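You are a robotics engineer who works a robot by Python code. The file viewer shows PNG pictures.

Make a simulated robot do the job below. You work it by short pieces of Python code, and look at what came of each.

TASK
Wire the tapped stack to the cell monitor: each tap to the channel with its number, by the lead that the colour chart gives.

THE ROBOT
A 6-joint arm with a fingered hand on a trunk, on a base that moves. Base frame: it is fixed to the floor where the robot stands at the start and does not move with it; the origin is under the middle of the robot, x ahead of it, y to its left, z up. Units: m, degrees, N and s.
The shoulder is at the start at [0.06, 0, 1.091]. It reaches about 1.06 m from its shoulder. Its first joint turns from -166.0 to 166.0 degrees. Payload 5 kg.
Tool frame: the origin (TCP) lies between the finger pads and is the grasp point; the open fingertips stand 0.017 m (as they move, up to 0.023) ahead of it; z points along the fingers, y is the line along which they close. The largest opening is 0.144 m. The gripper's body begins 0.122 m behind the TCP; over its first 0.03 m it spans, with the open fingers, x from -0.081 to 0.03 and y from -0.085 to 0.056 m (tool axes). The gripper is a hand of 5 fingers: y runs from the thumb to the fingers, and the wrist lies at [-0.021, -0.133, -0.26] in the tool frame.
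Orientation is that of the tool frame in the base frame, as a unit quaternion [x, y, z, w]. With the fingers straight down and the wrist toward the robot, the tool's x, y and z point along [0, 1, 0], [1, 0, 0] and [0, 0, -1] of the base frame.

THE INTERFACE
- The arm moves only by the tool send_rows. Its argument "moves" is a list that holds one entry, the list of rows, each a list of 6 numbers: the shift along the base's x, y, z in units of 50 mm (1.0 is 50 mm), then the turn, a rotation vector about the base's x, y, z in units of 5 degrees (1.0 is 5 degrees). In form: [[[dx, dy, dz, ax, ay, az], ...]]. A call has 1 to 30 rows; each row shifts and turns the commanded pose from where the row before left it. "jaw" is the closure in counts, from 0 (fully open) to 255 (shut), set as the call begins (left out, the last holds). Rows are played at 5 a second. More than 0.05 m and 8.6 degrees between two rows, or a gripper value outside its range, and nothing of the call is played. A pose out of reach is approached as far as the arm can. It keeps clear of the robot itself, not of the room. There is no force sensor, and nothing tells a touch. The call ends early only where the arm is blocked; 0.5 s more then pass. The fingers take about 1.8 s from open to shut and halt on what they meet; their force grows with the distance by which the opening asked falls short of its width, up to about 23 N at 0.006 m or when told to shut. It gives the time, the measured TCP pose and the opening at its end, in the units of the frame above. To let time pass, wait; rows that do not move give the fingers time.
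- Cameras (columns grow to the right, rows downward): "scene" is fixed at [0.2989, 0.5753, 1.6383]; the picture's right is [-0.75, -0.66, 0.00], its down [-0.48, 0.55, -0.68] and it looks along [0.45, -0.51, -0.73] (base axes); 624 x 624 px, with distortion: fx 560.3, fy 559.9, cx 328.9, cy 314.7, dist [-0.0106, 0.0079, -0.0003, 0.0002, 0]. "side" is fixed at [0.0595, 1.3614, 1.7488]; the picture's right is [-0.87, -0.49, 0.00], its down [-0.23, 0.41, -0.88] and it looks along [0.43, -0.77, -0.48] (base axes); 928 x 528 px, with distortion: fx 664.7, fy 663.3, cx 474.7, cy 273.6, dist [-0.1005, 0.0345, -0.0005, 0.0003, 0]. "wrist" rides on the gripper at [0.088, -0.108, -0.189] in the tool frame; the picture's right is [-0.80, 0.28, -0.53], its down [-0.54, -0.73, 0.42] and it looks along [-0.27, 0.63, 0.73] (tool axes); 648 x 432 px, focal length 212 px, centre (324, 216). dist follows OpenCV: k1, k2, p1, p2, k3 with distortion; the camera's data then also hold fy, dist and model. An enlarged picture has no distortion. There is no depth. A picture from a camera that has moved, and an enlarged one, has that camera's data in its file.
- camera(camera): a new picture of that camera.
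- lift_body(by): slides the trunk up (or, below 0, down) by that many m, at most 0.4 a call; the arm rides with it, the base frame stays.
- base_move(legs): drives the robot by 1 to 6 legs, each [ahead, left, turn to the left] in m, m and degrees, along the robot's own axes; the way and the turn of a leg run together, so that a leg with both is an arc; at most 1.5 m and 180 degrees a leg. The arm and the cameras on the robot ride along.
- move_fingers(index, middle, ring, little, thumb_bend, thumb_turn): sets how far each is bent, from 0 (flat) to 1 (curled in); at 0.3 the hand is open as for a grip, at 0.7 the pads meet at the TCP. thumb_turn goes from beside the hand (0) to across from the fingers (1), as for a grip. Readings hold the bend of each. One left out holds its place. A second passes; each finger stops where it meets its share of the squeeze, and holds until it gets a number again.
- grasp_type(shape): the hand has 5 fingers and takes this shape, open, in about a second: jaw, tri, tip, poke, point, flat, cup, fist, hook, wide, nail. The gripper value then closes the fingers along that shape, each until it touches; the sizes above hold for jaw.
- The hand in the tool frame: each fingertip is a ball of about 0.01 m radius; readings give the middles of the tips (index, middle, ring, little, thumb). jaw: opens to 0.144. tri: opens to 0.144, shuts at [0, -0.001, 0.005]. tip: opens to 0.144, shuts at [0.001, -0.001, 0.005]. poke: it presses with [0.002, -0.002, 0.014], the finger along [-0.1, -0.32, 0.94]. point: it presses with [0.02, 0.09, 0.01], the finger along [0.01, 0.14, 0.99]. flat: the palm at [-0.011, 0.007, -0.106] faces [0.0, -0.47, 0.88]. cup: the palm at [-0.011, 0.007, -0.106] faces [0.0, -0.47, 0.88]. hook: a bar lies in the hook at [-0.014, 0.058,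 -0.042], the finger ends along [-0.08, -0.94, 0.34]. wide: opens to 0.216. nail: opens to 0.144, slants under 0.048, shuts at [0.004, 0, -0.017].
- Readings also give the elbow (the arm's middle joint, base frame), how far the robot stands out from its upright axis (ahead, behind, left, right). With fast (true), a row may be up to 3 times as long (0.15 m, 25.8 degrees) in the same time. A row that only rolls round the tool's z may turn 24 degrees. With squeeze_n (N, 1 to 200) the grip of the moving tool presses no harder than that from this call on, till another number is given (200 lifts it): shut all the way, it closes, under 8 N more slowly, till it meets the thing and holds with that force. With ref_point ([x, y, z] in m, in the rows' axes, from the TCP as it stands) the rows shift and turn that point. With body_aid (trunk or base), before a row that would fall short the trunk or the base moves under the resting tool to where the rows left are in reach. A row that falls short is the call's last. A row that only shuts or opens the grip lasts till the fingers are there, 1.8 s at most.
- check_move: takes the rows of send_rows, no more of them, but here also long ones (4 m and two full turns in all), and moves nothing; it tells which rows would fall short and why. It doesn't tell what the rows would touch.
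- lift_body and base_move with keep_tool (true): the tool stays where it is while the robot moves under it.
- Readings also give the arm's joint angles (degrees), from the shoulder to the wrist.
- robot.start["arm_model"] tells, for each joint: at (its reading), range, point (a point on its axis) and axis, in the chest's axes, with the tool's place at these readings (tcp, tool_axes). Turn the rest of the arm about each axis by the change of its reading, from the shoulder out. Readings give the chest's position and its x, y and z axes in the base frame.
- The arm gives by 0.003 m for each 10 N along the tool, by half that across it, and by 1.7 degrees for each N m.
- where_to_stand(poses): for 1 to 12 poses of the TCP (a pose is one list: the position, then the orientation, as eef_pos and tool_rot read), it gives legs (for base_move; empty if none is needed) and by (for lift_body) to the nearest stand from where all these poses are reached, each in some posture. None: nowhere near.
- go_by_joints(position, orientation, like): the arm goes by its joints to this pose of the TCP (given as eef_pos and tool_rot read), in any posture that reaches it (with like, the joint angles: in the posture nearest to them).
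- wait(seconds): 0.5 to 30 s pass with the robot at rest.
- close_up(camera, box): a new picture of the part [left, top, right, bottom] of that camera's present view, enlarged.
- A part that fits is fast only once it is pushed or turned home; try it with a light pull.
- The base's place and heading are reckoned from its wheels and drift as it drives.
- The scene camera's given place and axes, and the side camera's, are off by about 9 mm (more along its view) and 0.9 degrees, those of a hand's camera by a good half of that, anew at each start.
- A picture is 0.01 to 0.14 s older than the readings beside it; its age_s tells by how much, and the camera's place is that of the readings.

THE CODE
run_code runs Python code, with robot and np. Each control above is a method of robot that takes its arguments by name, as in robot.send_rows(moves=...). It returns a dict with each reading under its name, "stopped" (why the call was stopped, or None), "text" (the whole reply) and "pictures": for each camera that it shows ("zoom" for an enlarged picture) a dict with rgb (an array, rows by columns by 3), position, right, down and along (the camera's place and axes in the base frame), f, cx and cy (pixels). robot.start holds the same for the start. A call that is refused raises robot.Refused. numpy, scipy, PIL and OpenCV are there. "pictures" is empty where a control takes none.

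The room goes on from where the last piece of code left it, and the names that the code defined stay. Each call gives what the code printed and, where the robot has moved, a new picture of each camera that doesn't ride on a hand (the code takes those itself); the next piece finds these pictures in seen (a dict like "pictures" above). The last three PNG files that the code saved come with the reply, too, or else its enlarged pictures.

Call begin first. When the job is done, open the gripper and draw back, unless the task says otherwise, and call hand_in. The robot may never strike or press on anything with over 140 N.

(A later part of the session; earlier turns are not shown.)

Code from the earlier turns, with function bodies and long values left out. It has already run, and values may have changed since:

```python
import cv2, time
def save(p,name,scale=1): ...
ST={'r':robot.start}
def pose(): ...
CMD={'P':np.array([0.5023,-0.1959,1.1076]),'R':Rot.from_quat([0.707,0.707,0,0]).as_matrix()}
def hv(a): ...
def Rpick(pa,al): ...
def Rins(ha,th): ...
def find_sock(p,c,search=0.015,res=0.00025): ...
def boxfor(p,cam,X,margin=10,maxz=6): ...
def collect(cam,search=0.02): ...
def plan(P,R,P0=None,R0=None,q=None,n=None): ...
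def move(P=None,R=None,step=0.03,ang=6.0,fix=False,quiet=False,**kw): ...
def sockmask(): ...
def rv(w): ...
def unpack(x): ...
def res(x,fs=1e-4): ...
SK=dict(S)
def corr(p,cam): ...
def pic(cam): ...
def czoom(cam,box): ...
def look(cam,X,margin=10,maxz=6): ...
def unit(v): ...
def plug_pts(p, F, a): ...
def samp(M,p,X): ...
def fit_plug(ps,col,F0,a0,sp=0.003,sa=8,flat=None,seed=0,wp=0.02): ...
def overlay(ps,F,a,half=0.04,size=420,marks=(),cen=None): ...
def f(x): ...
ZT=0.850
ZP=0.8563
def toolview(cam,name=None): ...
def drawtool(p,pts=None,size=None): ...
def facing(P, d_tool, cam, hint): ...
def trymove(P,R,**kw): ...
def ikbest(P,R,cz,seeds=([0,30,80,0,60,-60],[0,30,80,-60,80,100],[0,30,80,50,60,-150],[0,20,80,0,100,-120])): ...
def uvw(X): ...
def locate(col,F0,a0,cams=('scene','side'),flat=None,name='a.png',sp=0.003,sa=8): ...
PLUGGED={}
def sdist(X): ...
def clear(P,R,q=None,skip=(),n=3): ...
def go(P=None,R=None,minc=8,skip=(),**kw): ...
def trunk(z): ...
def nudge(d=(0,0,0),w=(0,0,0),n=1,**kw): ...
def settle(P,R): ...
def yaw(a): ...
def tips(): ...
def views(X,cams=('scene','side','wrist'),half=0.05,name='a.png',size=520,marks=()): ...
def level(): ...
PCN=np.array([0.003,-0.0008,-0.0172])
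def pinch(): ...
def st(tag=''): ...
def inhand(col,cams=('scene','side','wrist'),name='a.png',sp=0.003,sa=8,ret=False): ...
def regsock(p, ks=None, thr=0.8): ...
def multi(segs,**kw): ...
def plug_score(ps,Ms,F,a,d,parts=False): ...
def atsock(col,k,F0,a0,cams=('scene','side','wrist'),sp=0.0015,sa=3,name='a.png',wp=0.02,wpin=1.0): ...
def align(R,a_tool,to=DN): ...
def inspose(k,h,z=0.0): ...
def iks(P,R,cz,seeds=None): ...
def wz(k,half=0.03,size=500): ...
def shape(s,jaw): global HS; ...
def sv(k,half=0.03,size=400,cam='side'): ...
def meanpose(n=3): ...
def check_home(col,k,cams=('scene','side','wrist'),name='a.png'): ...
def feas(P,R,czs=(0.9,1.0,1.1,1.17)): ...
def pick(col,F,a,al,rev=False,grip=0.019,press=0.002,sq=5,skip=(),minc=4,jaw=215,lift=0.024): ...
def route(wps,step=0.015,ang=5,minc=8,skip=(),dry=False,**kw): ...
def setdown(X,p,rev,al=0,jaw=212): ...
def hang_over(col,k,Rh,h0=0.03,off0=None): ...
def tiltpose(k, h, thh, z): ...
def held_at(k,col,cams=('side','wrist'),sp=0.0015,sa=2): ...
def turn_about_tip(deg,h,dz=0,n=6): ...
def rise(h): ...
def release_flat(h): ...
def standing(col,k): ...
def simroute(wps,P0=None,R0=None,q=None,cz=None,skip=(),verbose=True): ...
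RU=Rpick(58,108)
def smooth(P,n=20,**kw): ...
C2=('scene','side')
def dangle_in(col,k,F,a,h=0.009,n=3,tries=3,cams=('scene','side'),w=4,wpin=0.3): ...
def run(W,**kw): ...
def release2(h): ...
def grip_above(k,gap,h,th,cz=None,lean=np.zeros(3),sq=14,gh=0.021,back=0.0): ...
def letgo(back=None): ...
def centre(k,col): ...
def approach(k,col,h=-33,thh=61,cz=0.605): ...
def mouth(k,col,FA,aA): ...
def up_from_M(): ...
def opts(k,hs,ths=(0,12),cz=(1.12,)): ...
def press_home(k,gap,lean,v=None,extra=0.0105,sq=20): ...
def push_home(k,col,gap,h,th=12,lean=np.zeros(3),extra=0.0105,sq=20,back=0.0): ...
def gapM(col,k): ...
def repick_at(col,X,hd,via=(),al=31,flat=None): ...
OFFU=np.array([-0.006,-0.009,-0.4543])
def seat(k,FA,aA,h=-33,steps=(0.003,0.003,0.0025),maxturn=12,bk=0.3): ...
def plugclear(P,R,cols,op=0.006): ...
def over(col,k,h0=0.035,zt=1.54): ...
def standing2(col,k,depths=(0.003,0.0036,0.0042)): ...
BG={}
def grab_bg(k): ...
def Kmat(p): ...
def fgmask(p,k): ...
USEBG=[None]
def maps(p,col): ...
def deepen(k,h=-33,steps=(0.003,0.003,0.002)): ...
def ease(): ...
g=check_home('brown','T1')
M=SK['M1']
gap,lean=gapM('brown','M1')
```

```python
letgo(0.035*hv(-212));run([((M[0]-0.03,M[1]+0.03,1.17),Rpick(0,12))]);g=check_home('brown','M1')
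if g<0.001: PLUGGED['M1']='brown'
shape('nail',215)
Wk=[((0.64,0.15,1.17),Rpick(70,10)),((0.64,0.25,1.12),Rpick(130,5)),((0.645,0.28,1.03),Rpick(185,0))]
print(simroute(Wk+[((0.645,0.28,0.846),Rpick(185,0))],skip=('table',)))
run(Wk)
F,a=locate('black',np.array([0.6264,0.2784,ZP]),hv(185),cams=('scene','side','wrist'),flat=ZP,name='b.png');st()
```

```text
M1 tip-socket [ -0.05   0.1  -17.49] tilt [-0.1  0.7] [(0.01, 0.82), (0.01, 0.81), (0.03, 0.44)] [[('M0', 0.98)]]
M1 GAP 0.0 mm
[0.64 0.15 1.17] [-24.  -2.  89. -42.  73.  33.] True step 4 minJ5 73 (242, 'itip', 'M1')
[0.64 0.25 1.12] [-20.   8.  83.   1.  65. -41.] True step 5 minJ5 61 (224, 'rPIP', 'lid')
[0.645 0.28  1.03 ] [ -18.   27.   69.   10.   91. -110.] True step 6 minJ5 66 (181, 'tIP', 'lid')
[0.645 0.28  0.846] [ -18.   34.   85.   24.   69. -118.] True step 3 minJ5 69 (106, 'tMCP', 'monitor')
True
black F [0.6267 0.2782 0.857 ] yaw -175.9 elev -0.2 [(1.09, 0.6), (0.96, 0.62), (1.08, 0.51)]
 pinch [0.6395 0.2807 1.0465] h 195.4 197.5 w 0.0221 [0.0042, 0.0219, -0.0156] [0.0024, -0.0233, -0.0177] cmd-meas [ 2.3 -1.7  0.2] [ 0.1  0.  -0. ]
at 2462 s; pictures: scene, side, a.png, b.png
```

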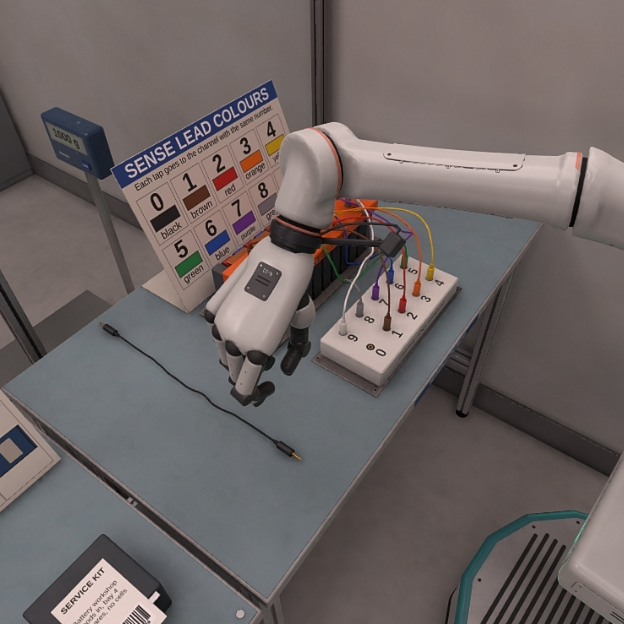

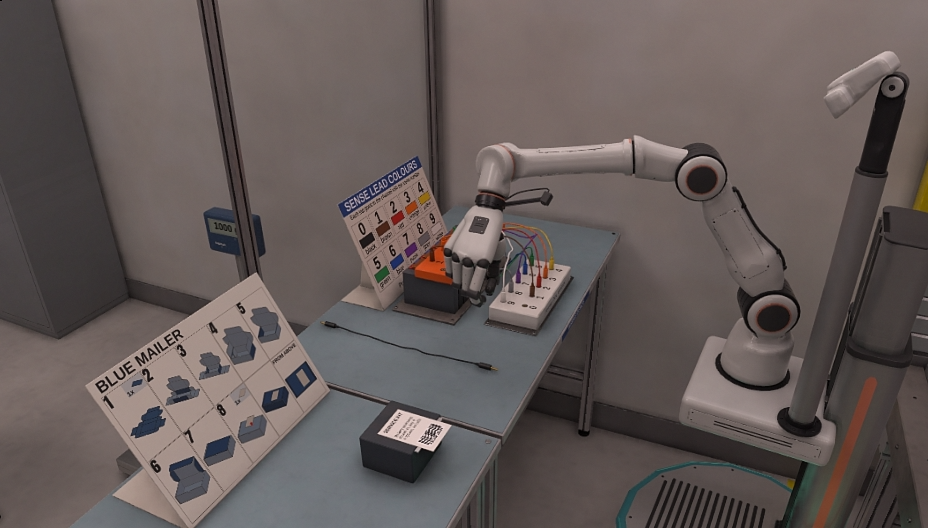

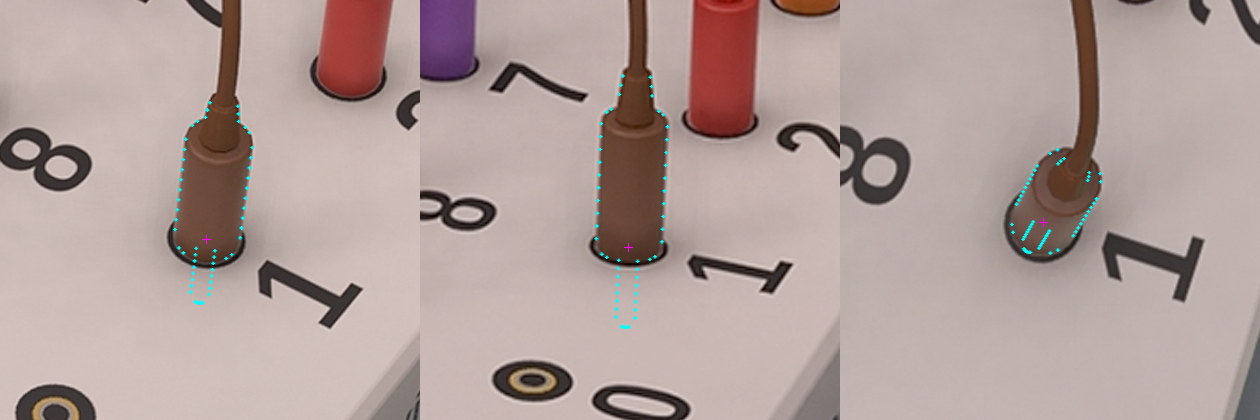

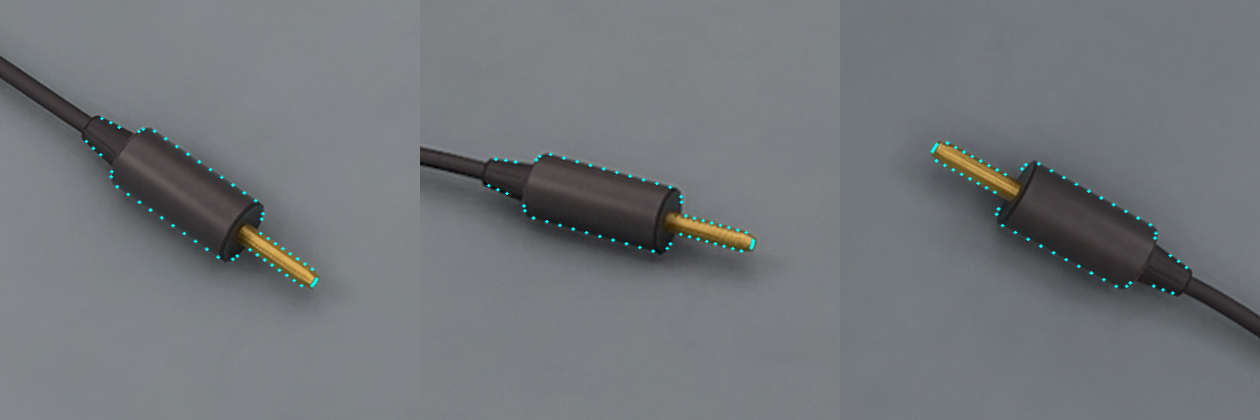

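```python
pick('black',F,a,0,grip=0.016)
if ST['r']['gripper_width']>0.003:
    F,a=repick_at('black',[0.635,0.375],162,[((0.64,0.33,0.885),Rpick(172,0))],al=0,flat=ZP)
```

```text
clear [(108, 'tMCP', 'monitor'), (120, 'thenar', 'monitor')]
down pinch [0.6427 0.2819 0.8605] h 9.4 11.7 w 0.0227 [0.0046, 0.0206, -0.0154] [0.0024, -0.0233, -0.0177] cmd-meas [ 1.8 -2.9 -0.8] [-0.   0.1  0.1]
shut pinch [0.6437 0.2766 0.8601] h 9.5 10.7 w 0.0065 [0.0051, 0.0092, -0.0169] [0.0027, -0.0197, -0.0181] cmd-meas [ 0.7 -1.5  0.6] [0.1 0.  0.1]
up pinch [0.6434 0.2788 0.8824] h 31.8 33.0 w 0.0042 [0.0041, 0.0091, -0.0156] [0.0031, -0.0173, -0.0168] cmd-meas [ 1.2 -2.5  1. ] [0.1 0.  0. ]
inhand F [ 20.7  -6.3 -12. ] theta 89.8 side -2.4 grip at -17.0 off [ 0.1  1.5 -4.3] w 0.004 [(1.05, 0.39), (0.9, 0.26), (0.84, 0.34)]
set pinch [0.6305 0.3742 0.8616] h 11.2 12.0 w 0.004 [0.0044, 0.0091, -0.016] [0.0031, -0.0173, -0.0168] cmd-meas [ 2.8 -2.1  2.1] [ 0.   0.  -0.1]
black F [0.6154 0.3782 0.8569] yaw 162.7 elev 0.2 [(0.94, 0.46), (0.94, 0.54), (1.07, 0.32)]
at 2481 s; pictures: scene, side, a.png, b.png
```

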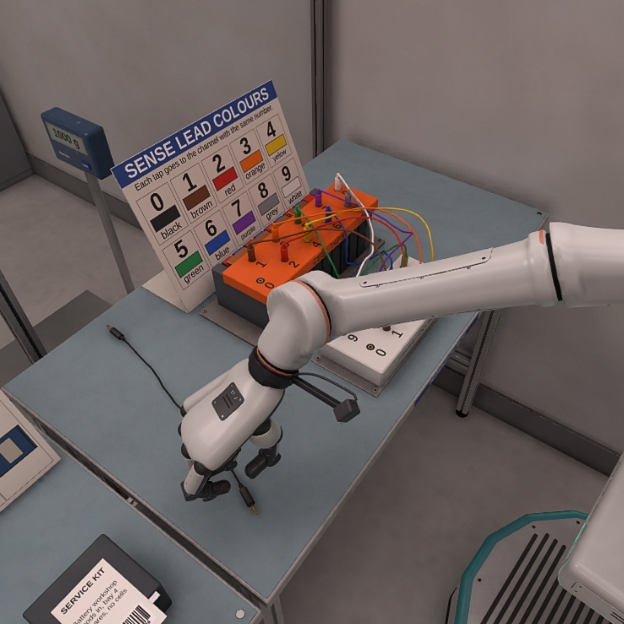

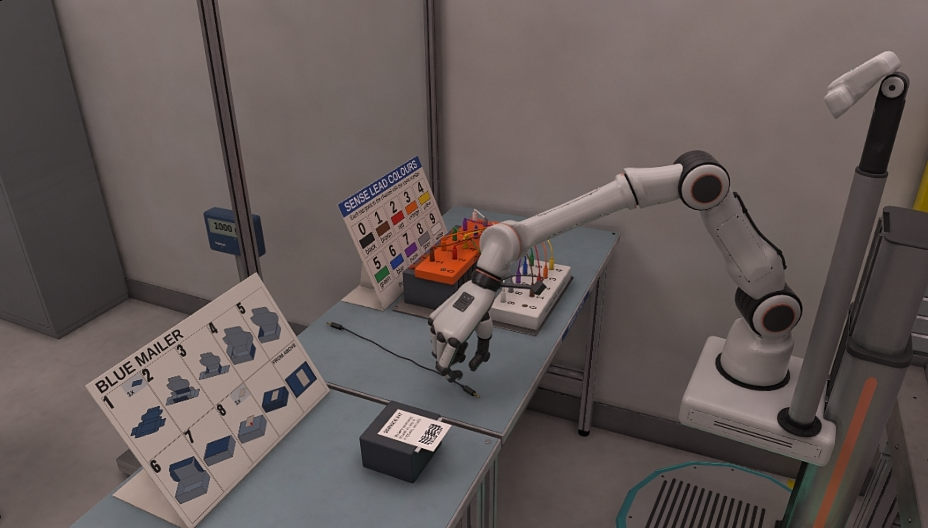

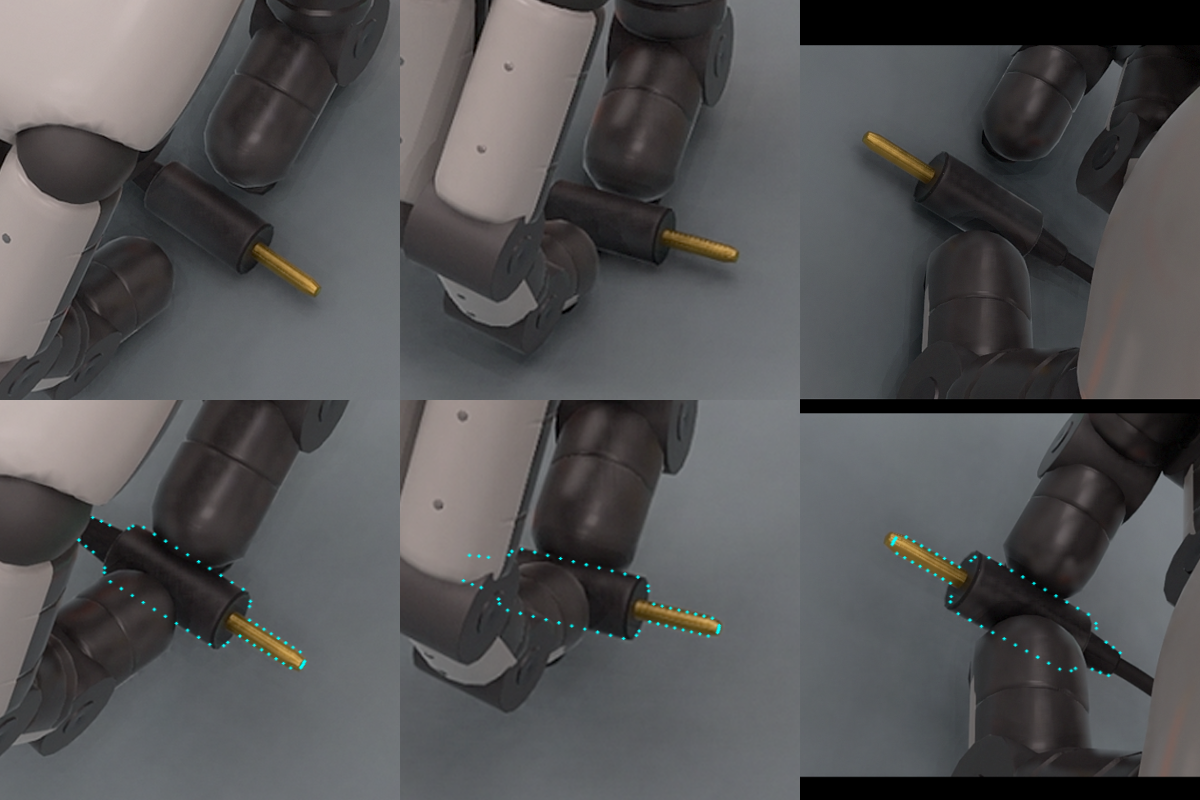

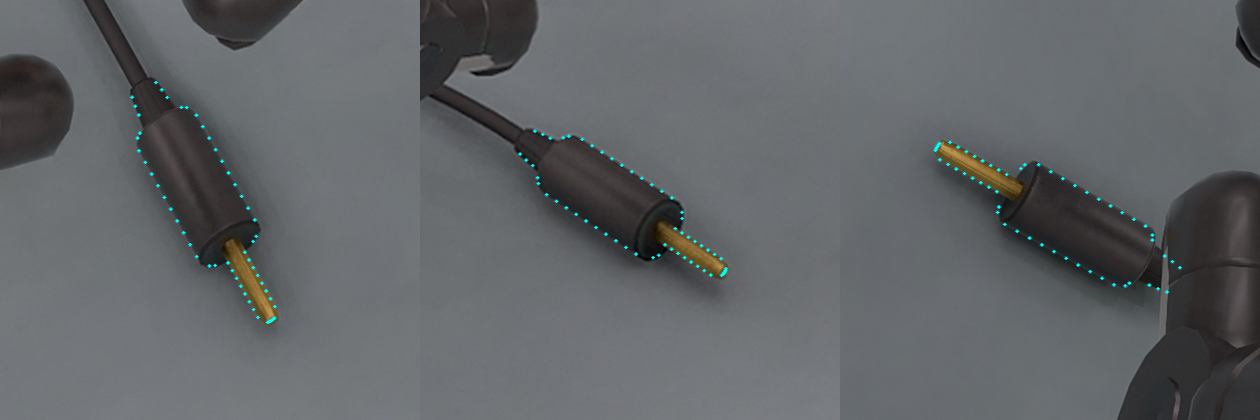

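```python
run([((0.58,0.41,0.95),Rpick(130,10))]);grab_bg('T0');save(np.hstack([cv2.resize(BG['T0',c]['rgb'],(500,500)) for c in C2]),'c.png')
R=Rpick(yaw(a),31);G=F-0.021*a;G[2]=ZT+0.012;P=G-R@PCN;print(clear(P,R,skip=('table',)))
run([(P+[0,0,0.09],R)])
F,a=locate('black',F,a,cams=('scene','side','wrist'),flat=ZP,name='b.png')
pick('black',F,a,31,grip=0.021,press=0.0025)
```

```text
[(70, 'wrist', 'lid'), (93, 'wrist', 'stack'), (127, 'iPIP', 'box')]
black F [0.6153 0.3782 0.857 ] yaw 162.5 elev 0.4 [(0.98, 0.51), (1.0, 0.55), (0.76, 0.07)]
clear [(71, 'wrist', 'lid'), (94, 'wrist', 'stack')]
down pinch [0.6341 0.3743 0.8608] h 9.9 11.8 w 0.0233 [0.0027, 0.022, -0.016] [0.0025, -0.0238, -0.0185] cmd-meas [ 4.2 -3.7 -0.7] [-0.2  0.2 -0.2]
shut pinch [0.6341 0.3704 0.8619] h 11.2 12.5 w 0.0139 [0.005, 0.0145, -0.0156] [0.0036, -0.0197, -0.0179] cmd-meas [ 2.1 -0.8 -1.3] [ 0.1  0.  -0.1]
up pinch [0.6341 0.3715 0.883 ] h 32.3 33.8 w 0.0063 [0.0039, 0.0104, -0.0159] [0.0033, -0.0181, -0.0179] cmd-meas [ 2.4 -3.3  1.3] [ 0.1  0.  -0.1]
inhand F [17.6 -5.8 -1.9] theta 59.4 side -4.5 grip at -19.8 off [ 3.   0.4 -5. ] w 0.0063 [(0.96, 0.31), (0.96, 0.29), (0.83, 0.25)]
at 2494 s; pictures: scene, side, c.png, b.png, a.png
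```

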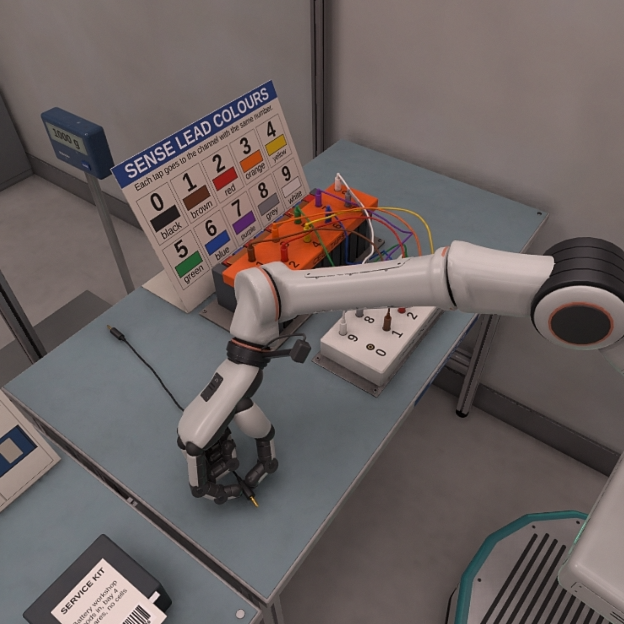

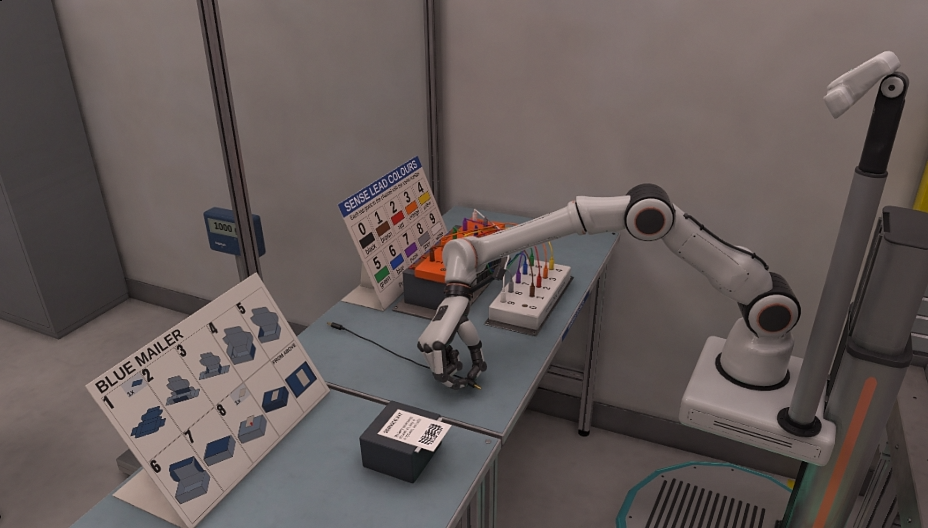

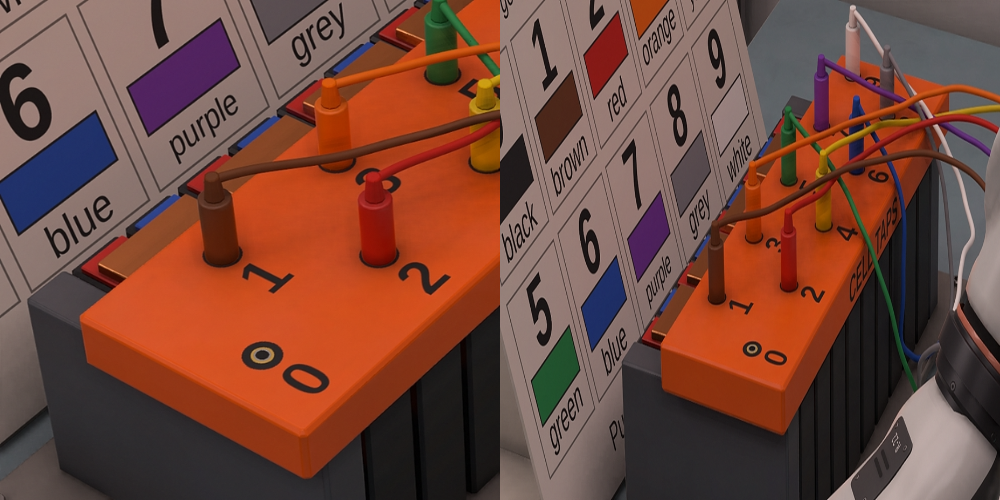

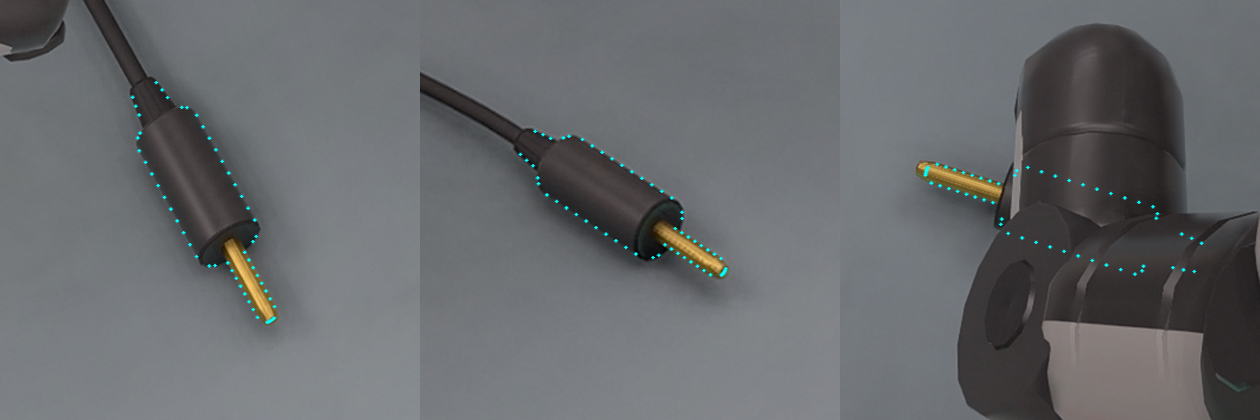

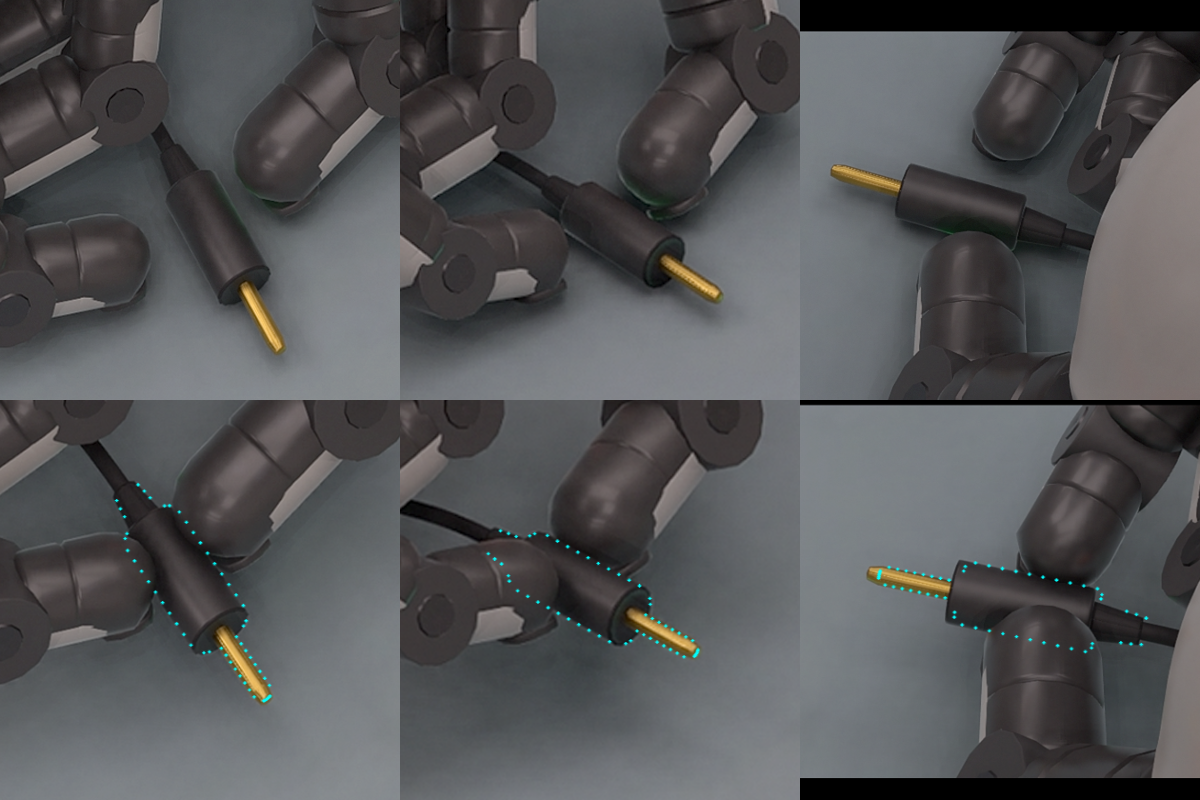

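```python
WL2=[([0.70,0.35,0.99],Rpick(140,38)),([0.77,0.32,1.11],Rpick(112,68)),([0.85,0.285,1.22],Rpick(95,98)),([0.91,0.27,1.285],Rpick(85,108))]
run(WL2,step=0.012,ang=4);st()
run([([0.925,0.265,1.33],Rpick(85,108))],step=0.006);st()
```

```text
pinch [0.9057 0.2525 1.2826] h 433.2 432.0 w 0.006 [0.0039, 0.0104, -0.0159] [0.0037, -0.0173, -0.0189] cmd-meas [-0.6  0.1  0.7] [ 0.3  0.1 -0.3]
 pinch [0.918  0.2484 1.3264] h 477.0 475.8 w 0.006 [0.0039, 0.0104, -0.0159] [0.0037, -0.0173, -0.0189] cmd-meas [ 2.1 -0.8  1.9] [ 0.3  0.1 -0.3]
at 2506 s; pictures: scene, side
```

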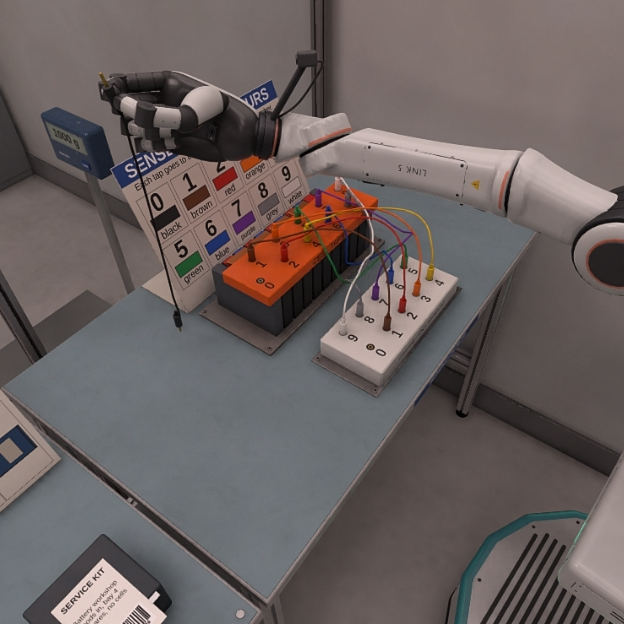

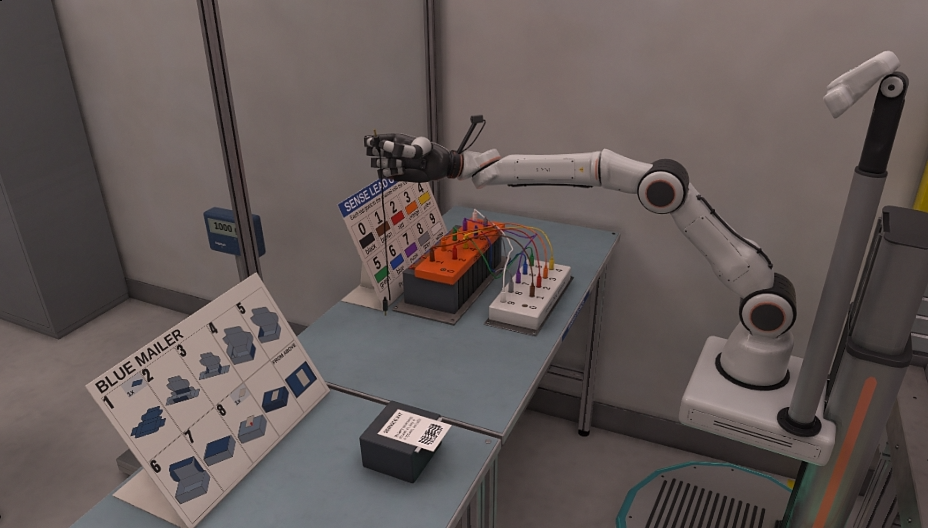

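```python
P0=SK['T0']-OFFU
print(simroute([([0.91,0.255,1.42],None),1.08,([0.88,0.23,1.54],None),([P0[0],P0[1]+0.01,1.54],RU),([P0[0],P0[1],1.42],RU)]))
smooth([0.91,0.255,1.42],10);trunk(1.08);smooth([0.88,0.23,1.54],10);run([([P0[0],P0[1]+0.01,1.54],RU)],step=0.008,ang=2)
USEBG[0]='T0'
FB,aB=over('black','T0')
```

```text
[0.91  0.255 1.42 ] [ -6.  39.  48.  95.  48. -13.] True step 5 minJ5 48 (179, 'lMCP', 'chart')
trunk 1.08 [ -6.  38.  60. 105.  53. -29.] True
[0.88 0.23 1.54] [-4. 32. 51. 92. 49. -9.] True step 4 minJ5 49 (252, 'lMCP', 'chart')
[0.854 0.136 1.54 ] [ -5.  10.  82. 135.  26. -45.] True step 10 minJ5 26 (356, 'lMCP', 'chart')
[0.854 0.126 1.42 ] [ -4.  12.  97. 144.  43. -66.] True step 5 minJ5 28 (289, 'ulnar', 'T2')
True
[0.91  0.255 1.42 ] [ -6.  39.  48.  95.  48. -13.] (184, 'lMCP', 'chart')
[0.88 0.23 1.54] [-4. 33. 50. 90. 49. -7.] (262, 'lMCP', 'chart')
[0.8538 0.1257 1.54  ] [ -4.  10.  82. 132.  26. -42.] (399, 'lMCP', 'chart')
[0.8538 0.1257 1.4668] [ -4.  11.  92. 141.  36. -58.] (334, 'ulnar', 'T2')
T0 tip-socket [-2.76 -3.95 37.92] tilt [ 0.2 -0.1] [(0.35, 1.02), (0.63, 0.92)] []
T0 tip-socket [-2.83 -3.9  37.97] tilt [0.1 0. ] [(0.35, 1.02), (0.63, 0.92)] []
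 pinch [0.8411 0.1152 1.4664] h 617.1 615.7 w 0.0032 [0.0049, 0.0093, -0.015] [0.0039, -0.0172, -0.0165] cmd-meas [ 0.6 -1.2 -0.3] [0.  0.1 0.3]
at 2536 s; pictures: scene, side, a.png
```

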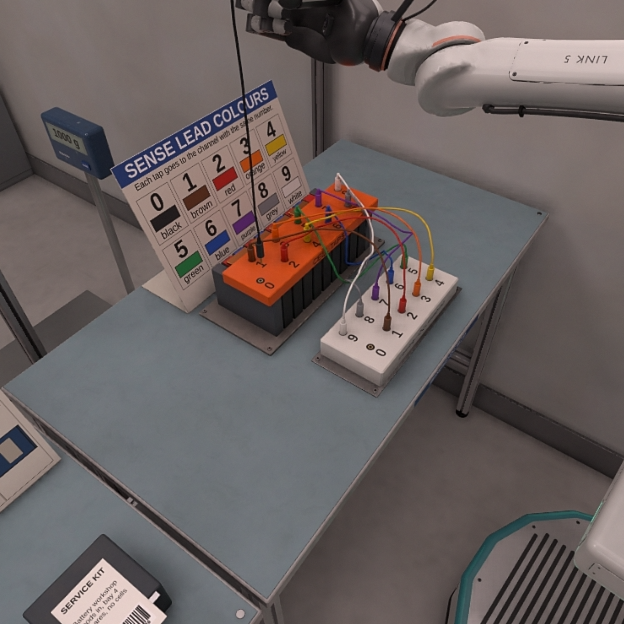

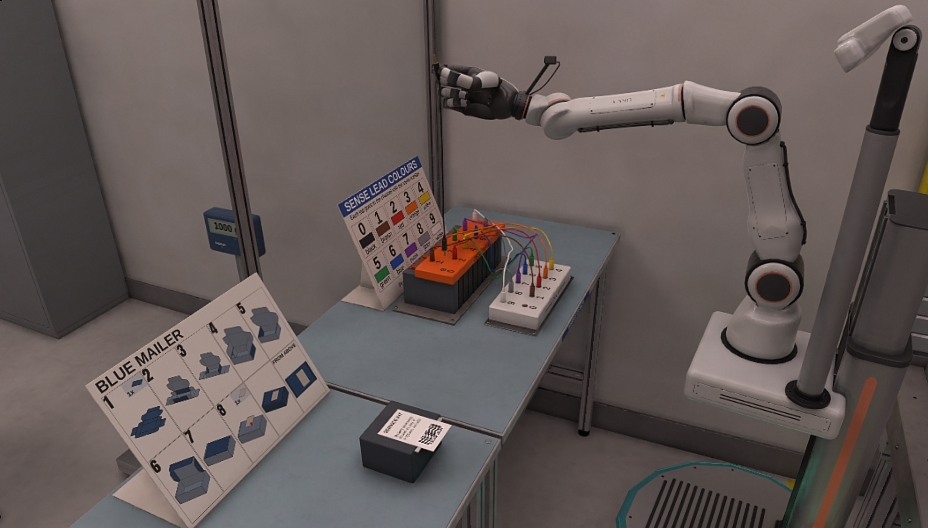

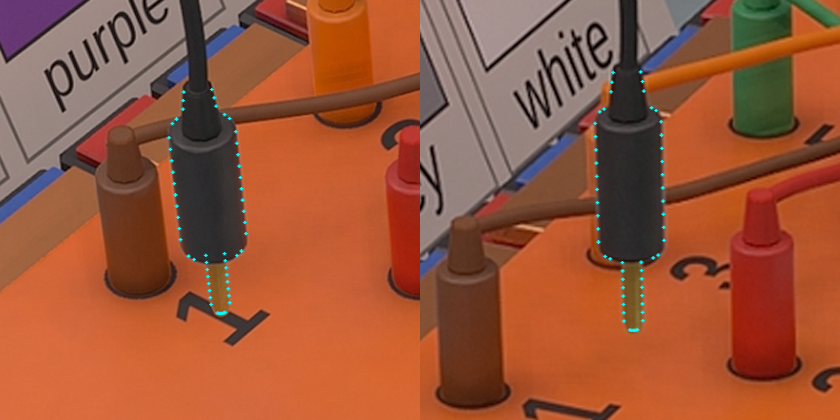

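```python
FB,aB=dangle_in('black','T0',FB,aB,tries=2,wpin=0.5,w=3);st()
```

```text
T0 tip-socket [-1.12  0.6   9.15] tilt [-0.1 -0. ] [(0.46, 0.88), (0.63, 0.96)] []
T0 tip-socket [-0.12 -1.25  7.54] tilt [-0.1  0. ] [(0.67, 0.87), (0.61, 0.97)] []
T0 tip-socket [-0.36 -0.16  8.57] tilt [-0.2  0. ] [(0.66, 0.87), (0.63, 0.97)] []
T0 tip-socket [ 0.82 -0.89 -3.61] tilt [0.2 2.4] [(0.3, 0.88), (0.38, 0.98)] []
IN [-0.0101 -0.013  -0.4521]
 pinch [0.8445 0.119  1.4195] h 570.2 568.8 w 0.0032 [0.0049, 0.0093, -0.015] [0.0039, -0.0172, -0.0165] cmd-meas [ 1.3 -1.1 -1.8] [0.  0.1 0.3]
at 2560 s; pictures: scene, side, a.png
```

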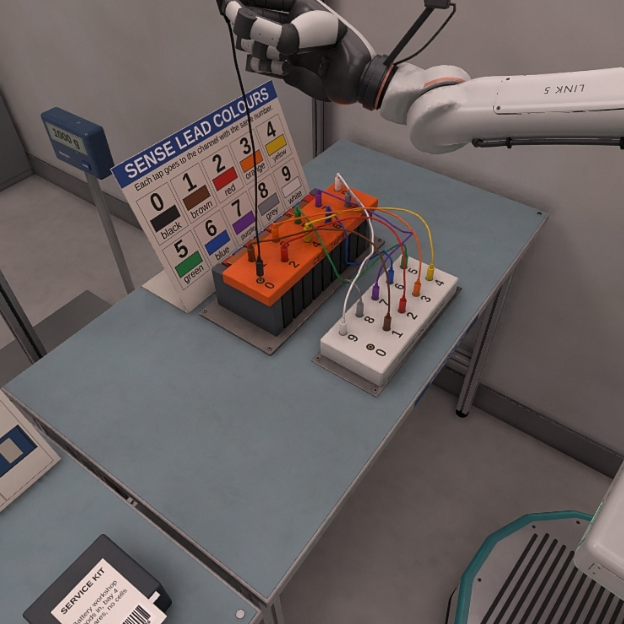

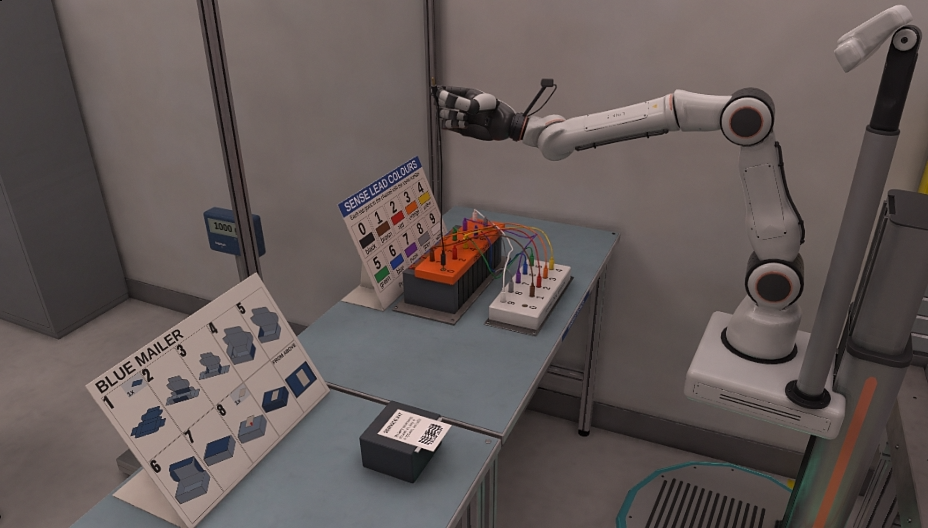

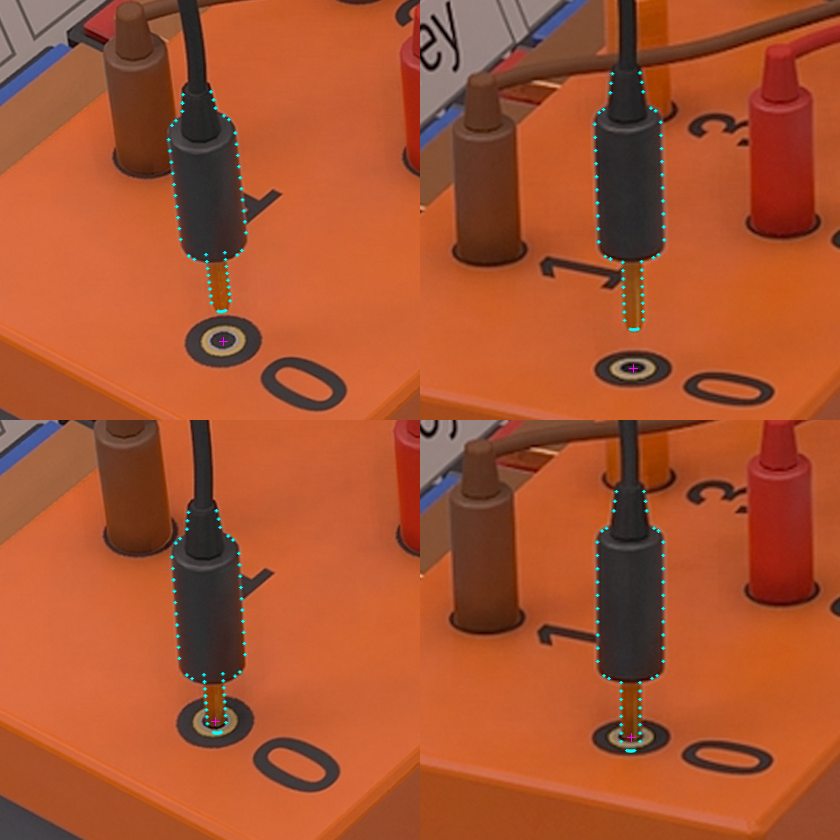

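```python
USEBG[0]=None
W=[([0.845,0.115,1.36],Rpick(58,102)),([0.83,0.105,1.28],Rpick(60,75)),([0.80,0.095,1.20],Rpick(90,25)),([0.75,0.085,1.15],Rins(-45,15)),0.91,([0.705,0.08,1.08],Rins(-38,38)),0.74,([0.655,0.068,1.0],Rins(-35,50)),0.66]
run(W);st();r=inhand('black',cams=('side','wrist'))
print(clear(*inspose('M0',-33,-0.008)),clear(*tiltpose('M0',-33,60,0.0)))
```

```text
pinch [0.639  0.0736 1.0082] h 157.3 159.1 w 0.0035 [0.0049, 0.0093, -0.015] [0.0042, -0.0171, -0.017] cmd-meas [0. 0. 0.] [0. 0. 0.]
inhand F [17.6 -1.5 -0.3] theta 64.7 side 1.3 grip at -18.6 off [ 3.7 -2.  -7.7] w 0.0035 [(0.99, 0.33), (1.12, 0.38)]
[(17, 'itip', 'monitor'), (19, 'tIP', 'monitor'), (20, 'ttip', 'monitor')] [(24, 'tIP', 'M1'), (25, 'itip', 'monitor'), (27, 'tIP', 'monitor')]
at 2581 s; pictures: scene, side, a.png
```

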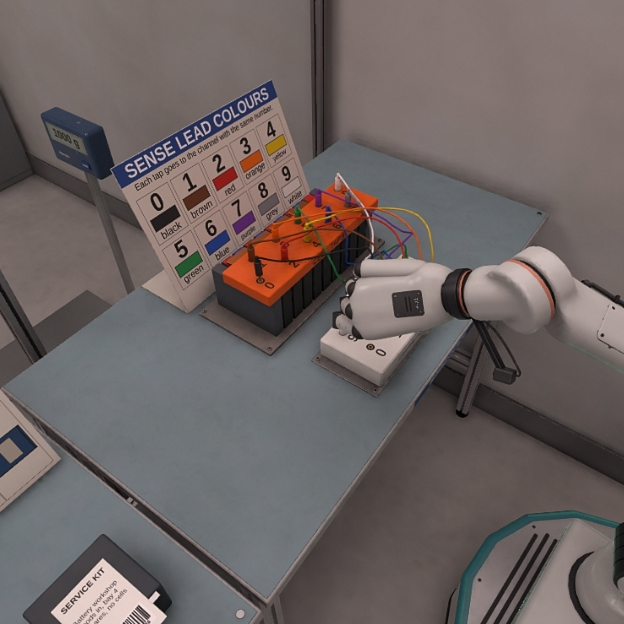

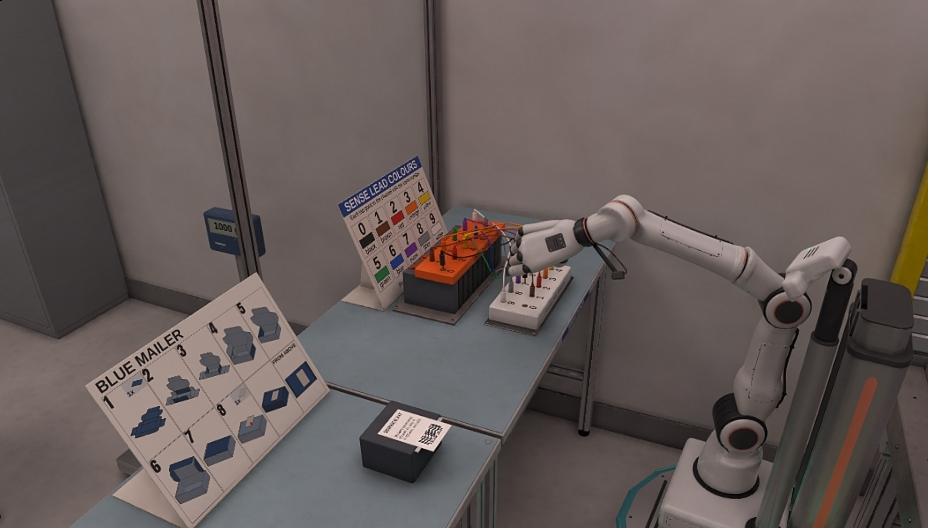

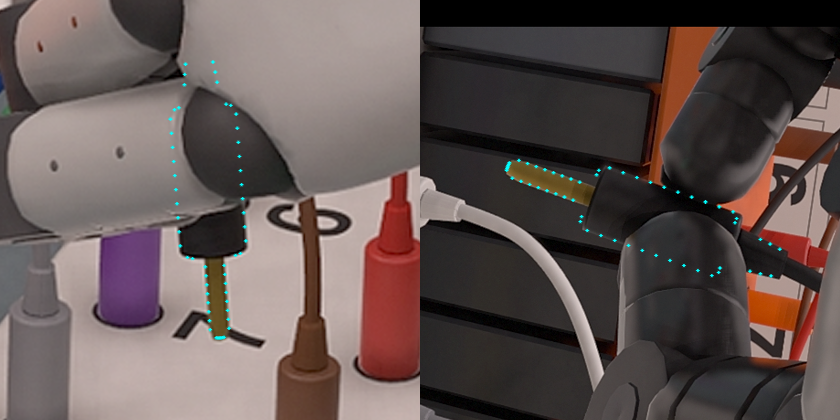

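```python
FA,aA=approach('M0','black',thh=57);st()
```

```text
M0 tip-socket [-1.79 -1.19  4.24] tilt [-6.1  4. ] [(0.55, 0.12), (1.16, 0.29)] [[('M0', 0.92)]]
kin [-1.8  -0.14  4.77]
M0 tip-socket [1.34 1.33 3.26] tilt [-6.6  4.1] [(0.43, 0.12), (1.15, 0.25)] [[('M0', 0.92)]]
kin [1.5  2.76 4.17]
M0 tip-socket [0.26 0.02 3.78] tilt [-6.5  4.1] [(0.52, 0.12), (1.14, 0.24)] [[('M0', 0.92)]]
kin [0.2  1.26 4.37]
 pinch [0.6463 0.0541 0.9368] h 85.6 87.9 w 0.0035 [0.0049, 0.0093, -0.015] [0.0042, -0.0171, -0.017] cmd-meas [-0.  -1.4  0.2] [ 0.1 -0.3 -0.1]
 pinch [0.6463 0.0541 0.9368] h 85.6 87.9 w 0.0035 [0.0049, 0.0093, -0.015] [0.0042, -0.0171, -0.017] cmd-meas [-0.  -1.4  0.2] [ 0.1 -0.3 -0.1]
at 2589 s; pictures: scene, side, a.png
```

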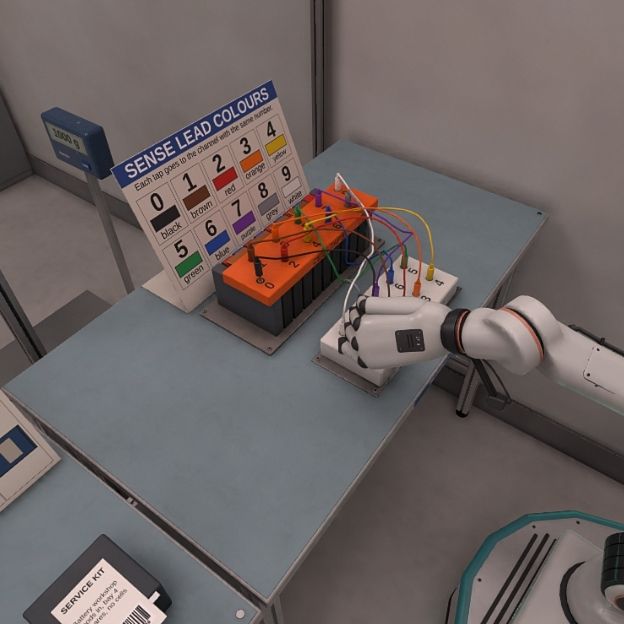

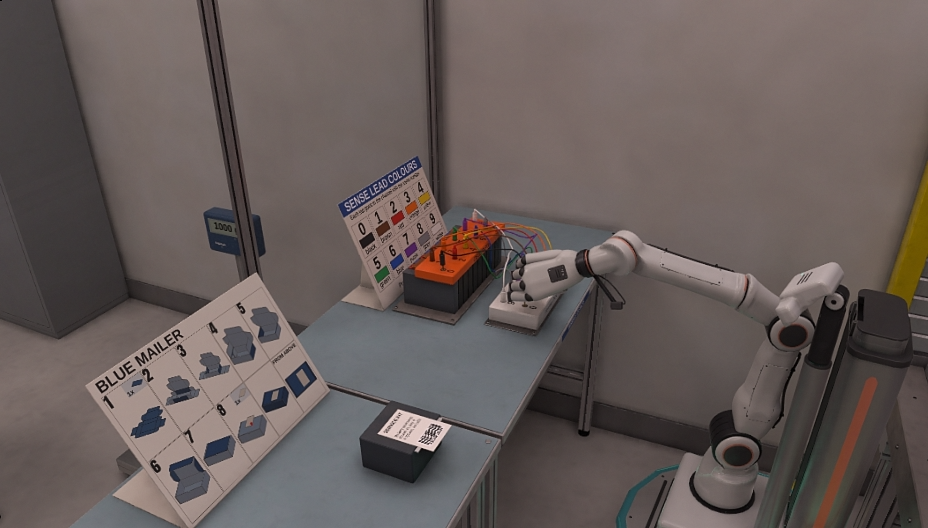

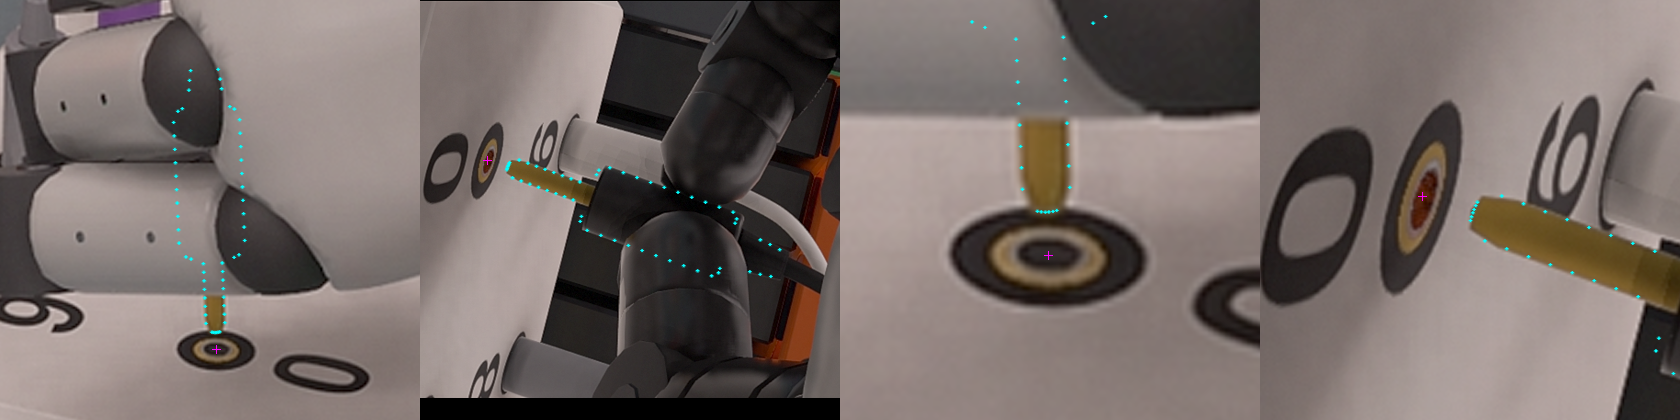

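```python
FA,aA=mouth('M0','black',FA,aA);st()
```

```text
M0 tip-socket [ 0.02 -0.08 -1.65] tilt [-7.3  4.4] [(0.31, 0.1), (1.01, 0.43)] [[('M0', 0.89)]]
kin [ 1.4   1.26 -1.33]
 pinch [0.6475 0.0541 0.9311] h 79.9 82.2 w 0.0035 [0.0049, 0.0093, -0.015] [0.0042, -0.0171, -0.017] cmd-meas [-1.4 -1.5  0.4] [ 0.1 -0.3 -0.1]
at 2591 s; pictures: scene, side, a.png
```

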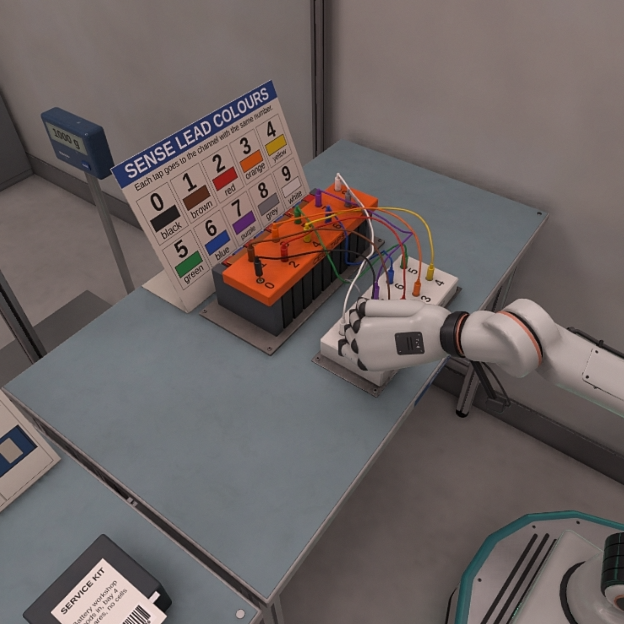

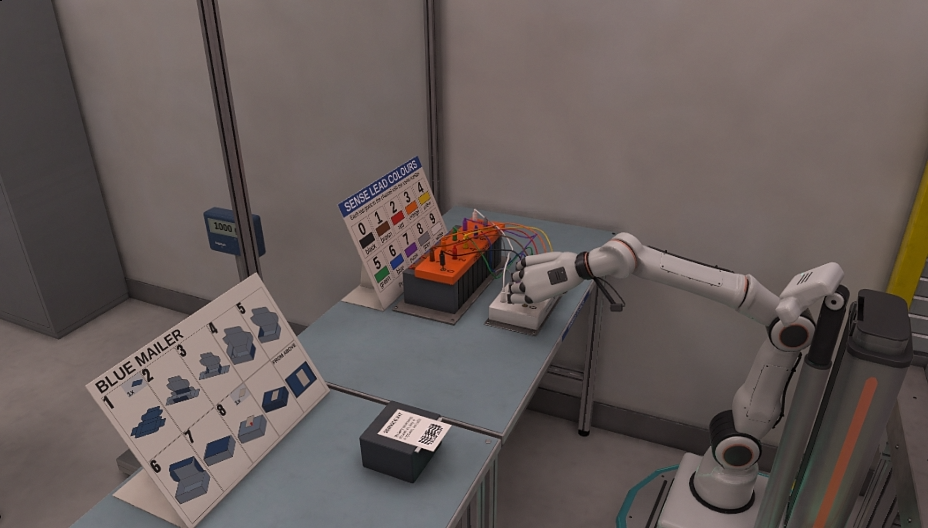

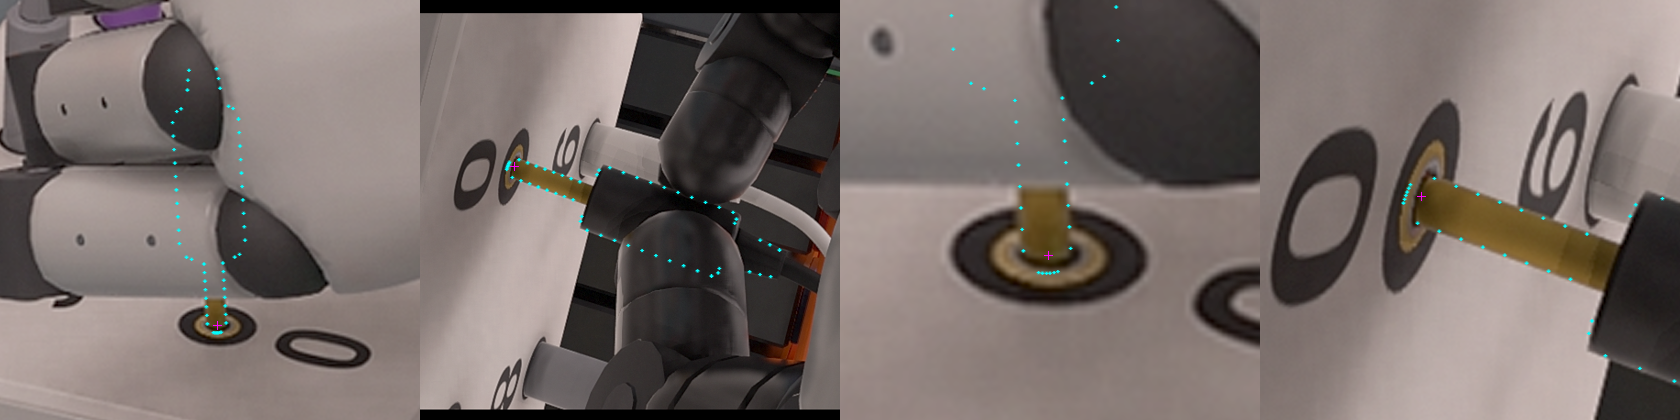

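```python
seat('M0',FA,aA,steps=(0.003,0.003),bk=0.15)
```

```text
pinch [0.6426 0.057  0.9289] h 77.1 80.6 w 0.0029 [0.0051, 0.0104, -0.0147] [0.0032, -0.0164, -0.0176] cmd-meas [-0.6 -0.5 -2. ] [0.1 0.1 0. ]
 pinch [0.6417 0.0569 0.9251] h 73.4 76.8 w 0.0028 [0.0051, 0.0104, -0.0147] [0.0038, -0.0164, -0.0186] cmd-meas [-0.7  0.2 -1.3] [ 0.1  0.1 -0.1]
[(18, 'itip', 'monitor'), (20, 'tIP', 'monitor'), (21, 'ttip', 'monitor')]
at 2594 s; pictures: scene, side, b.png
```

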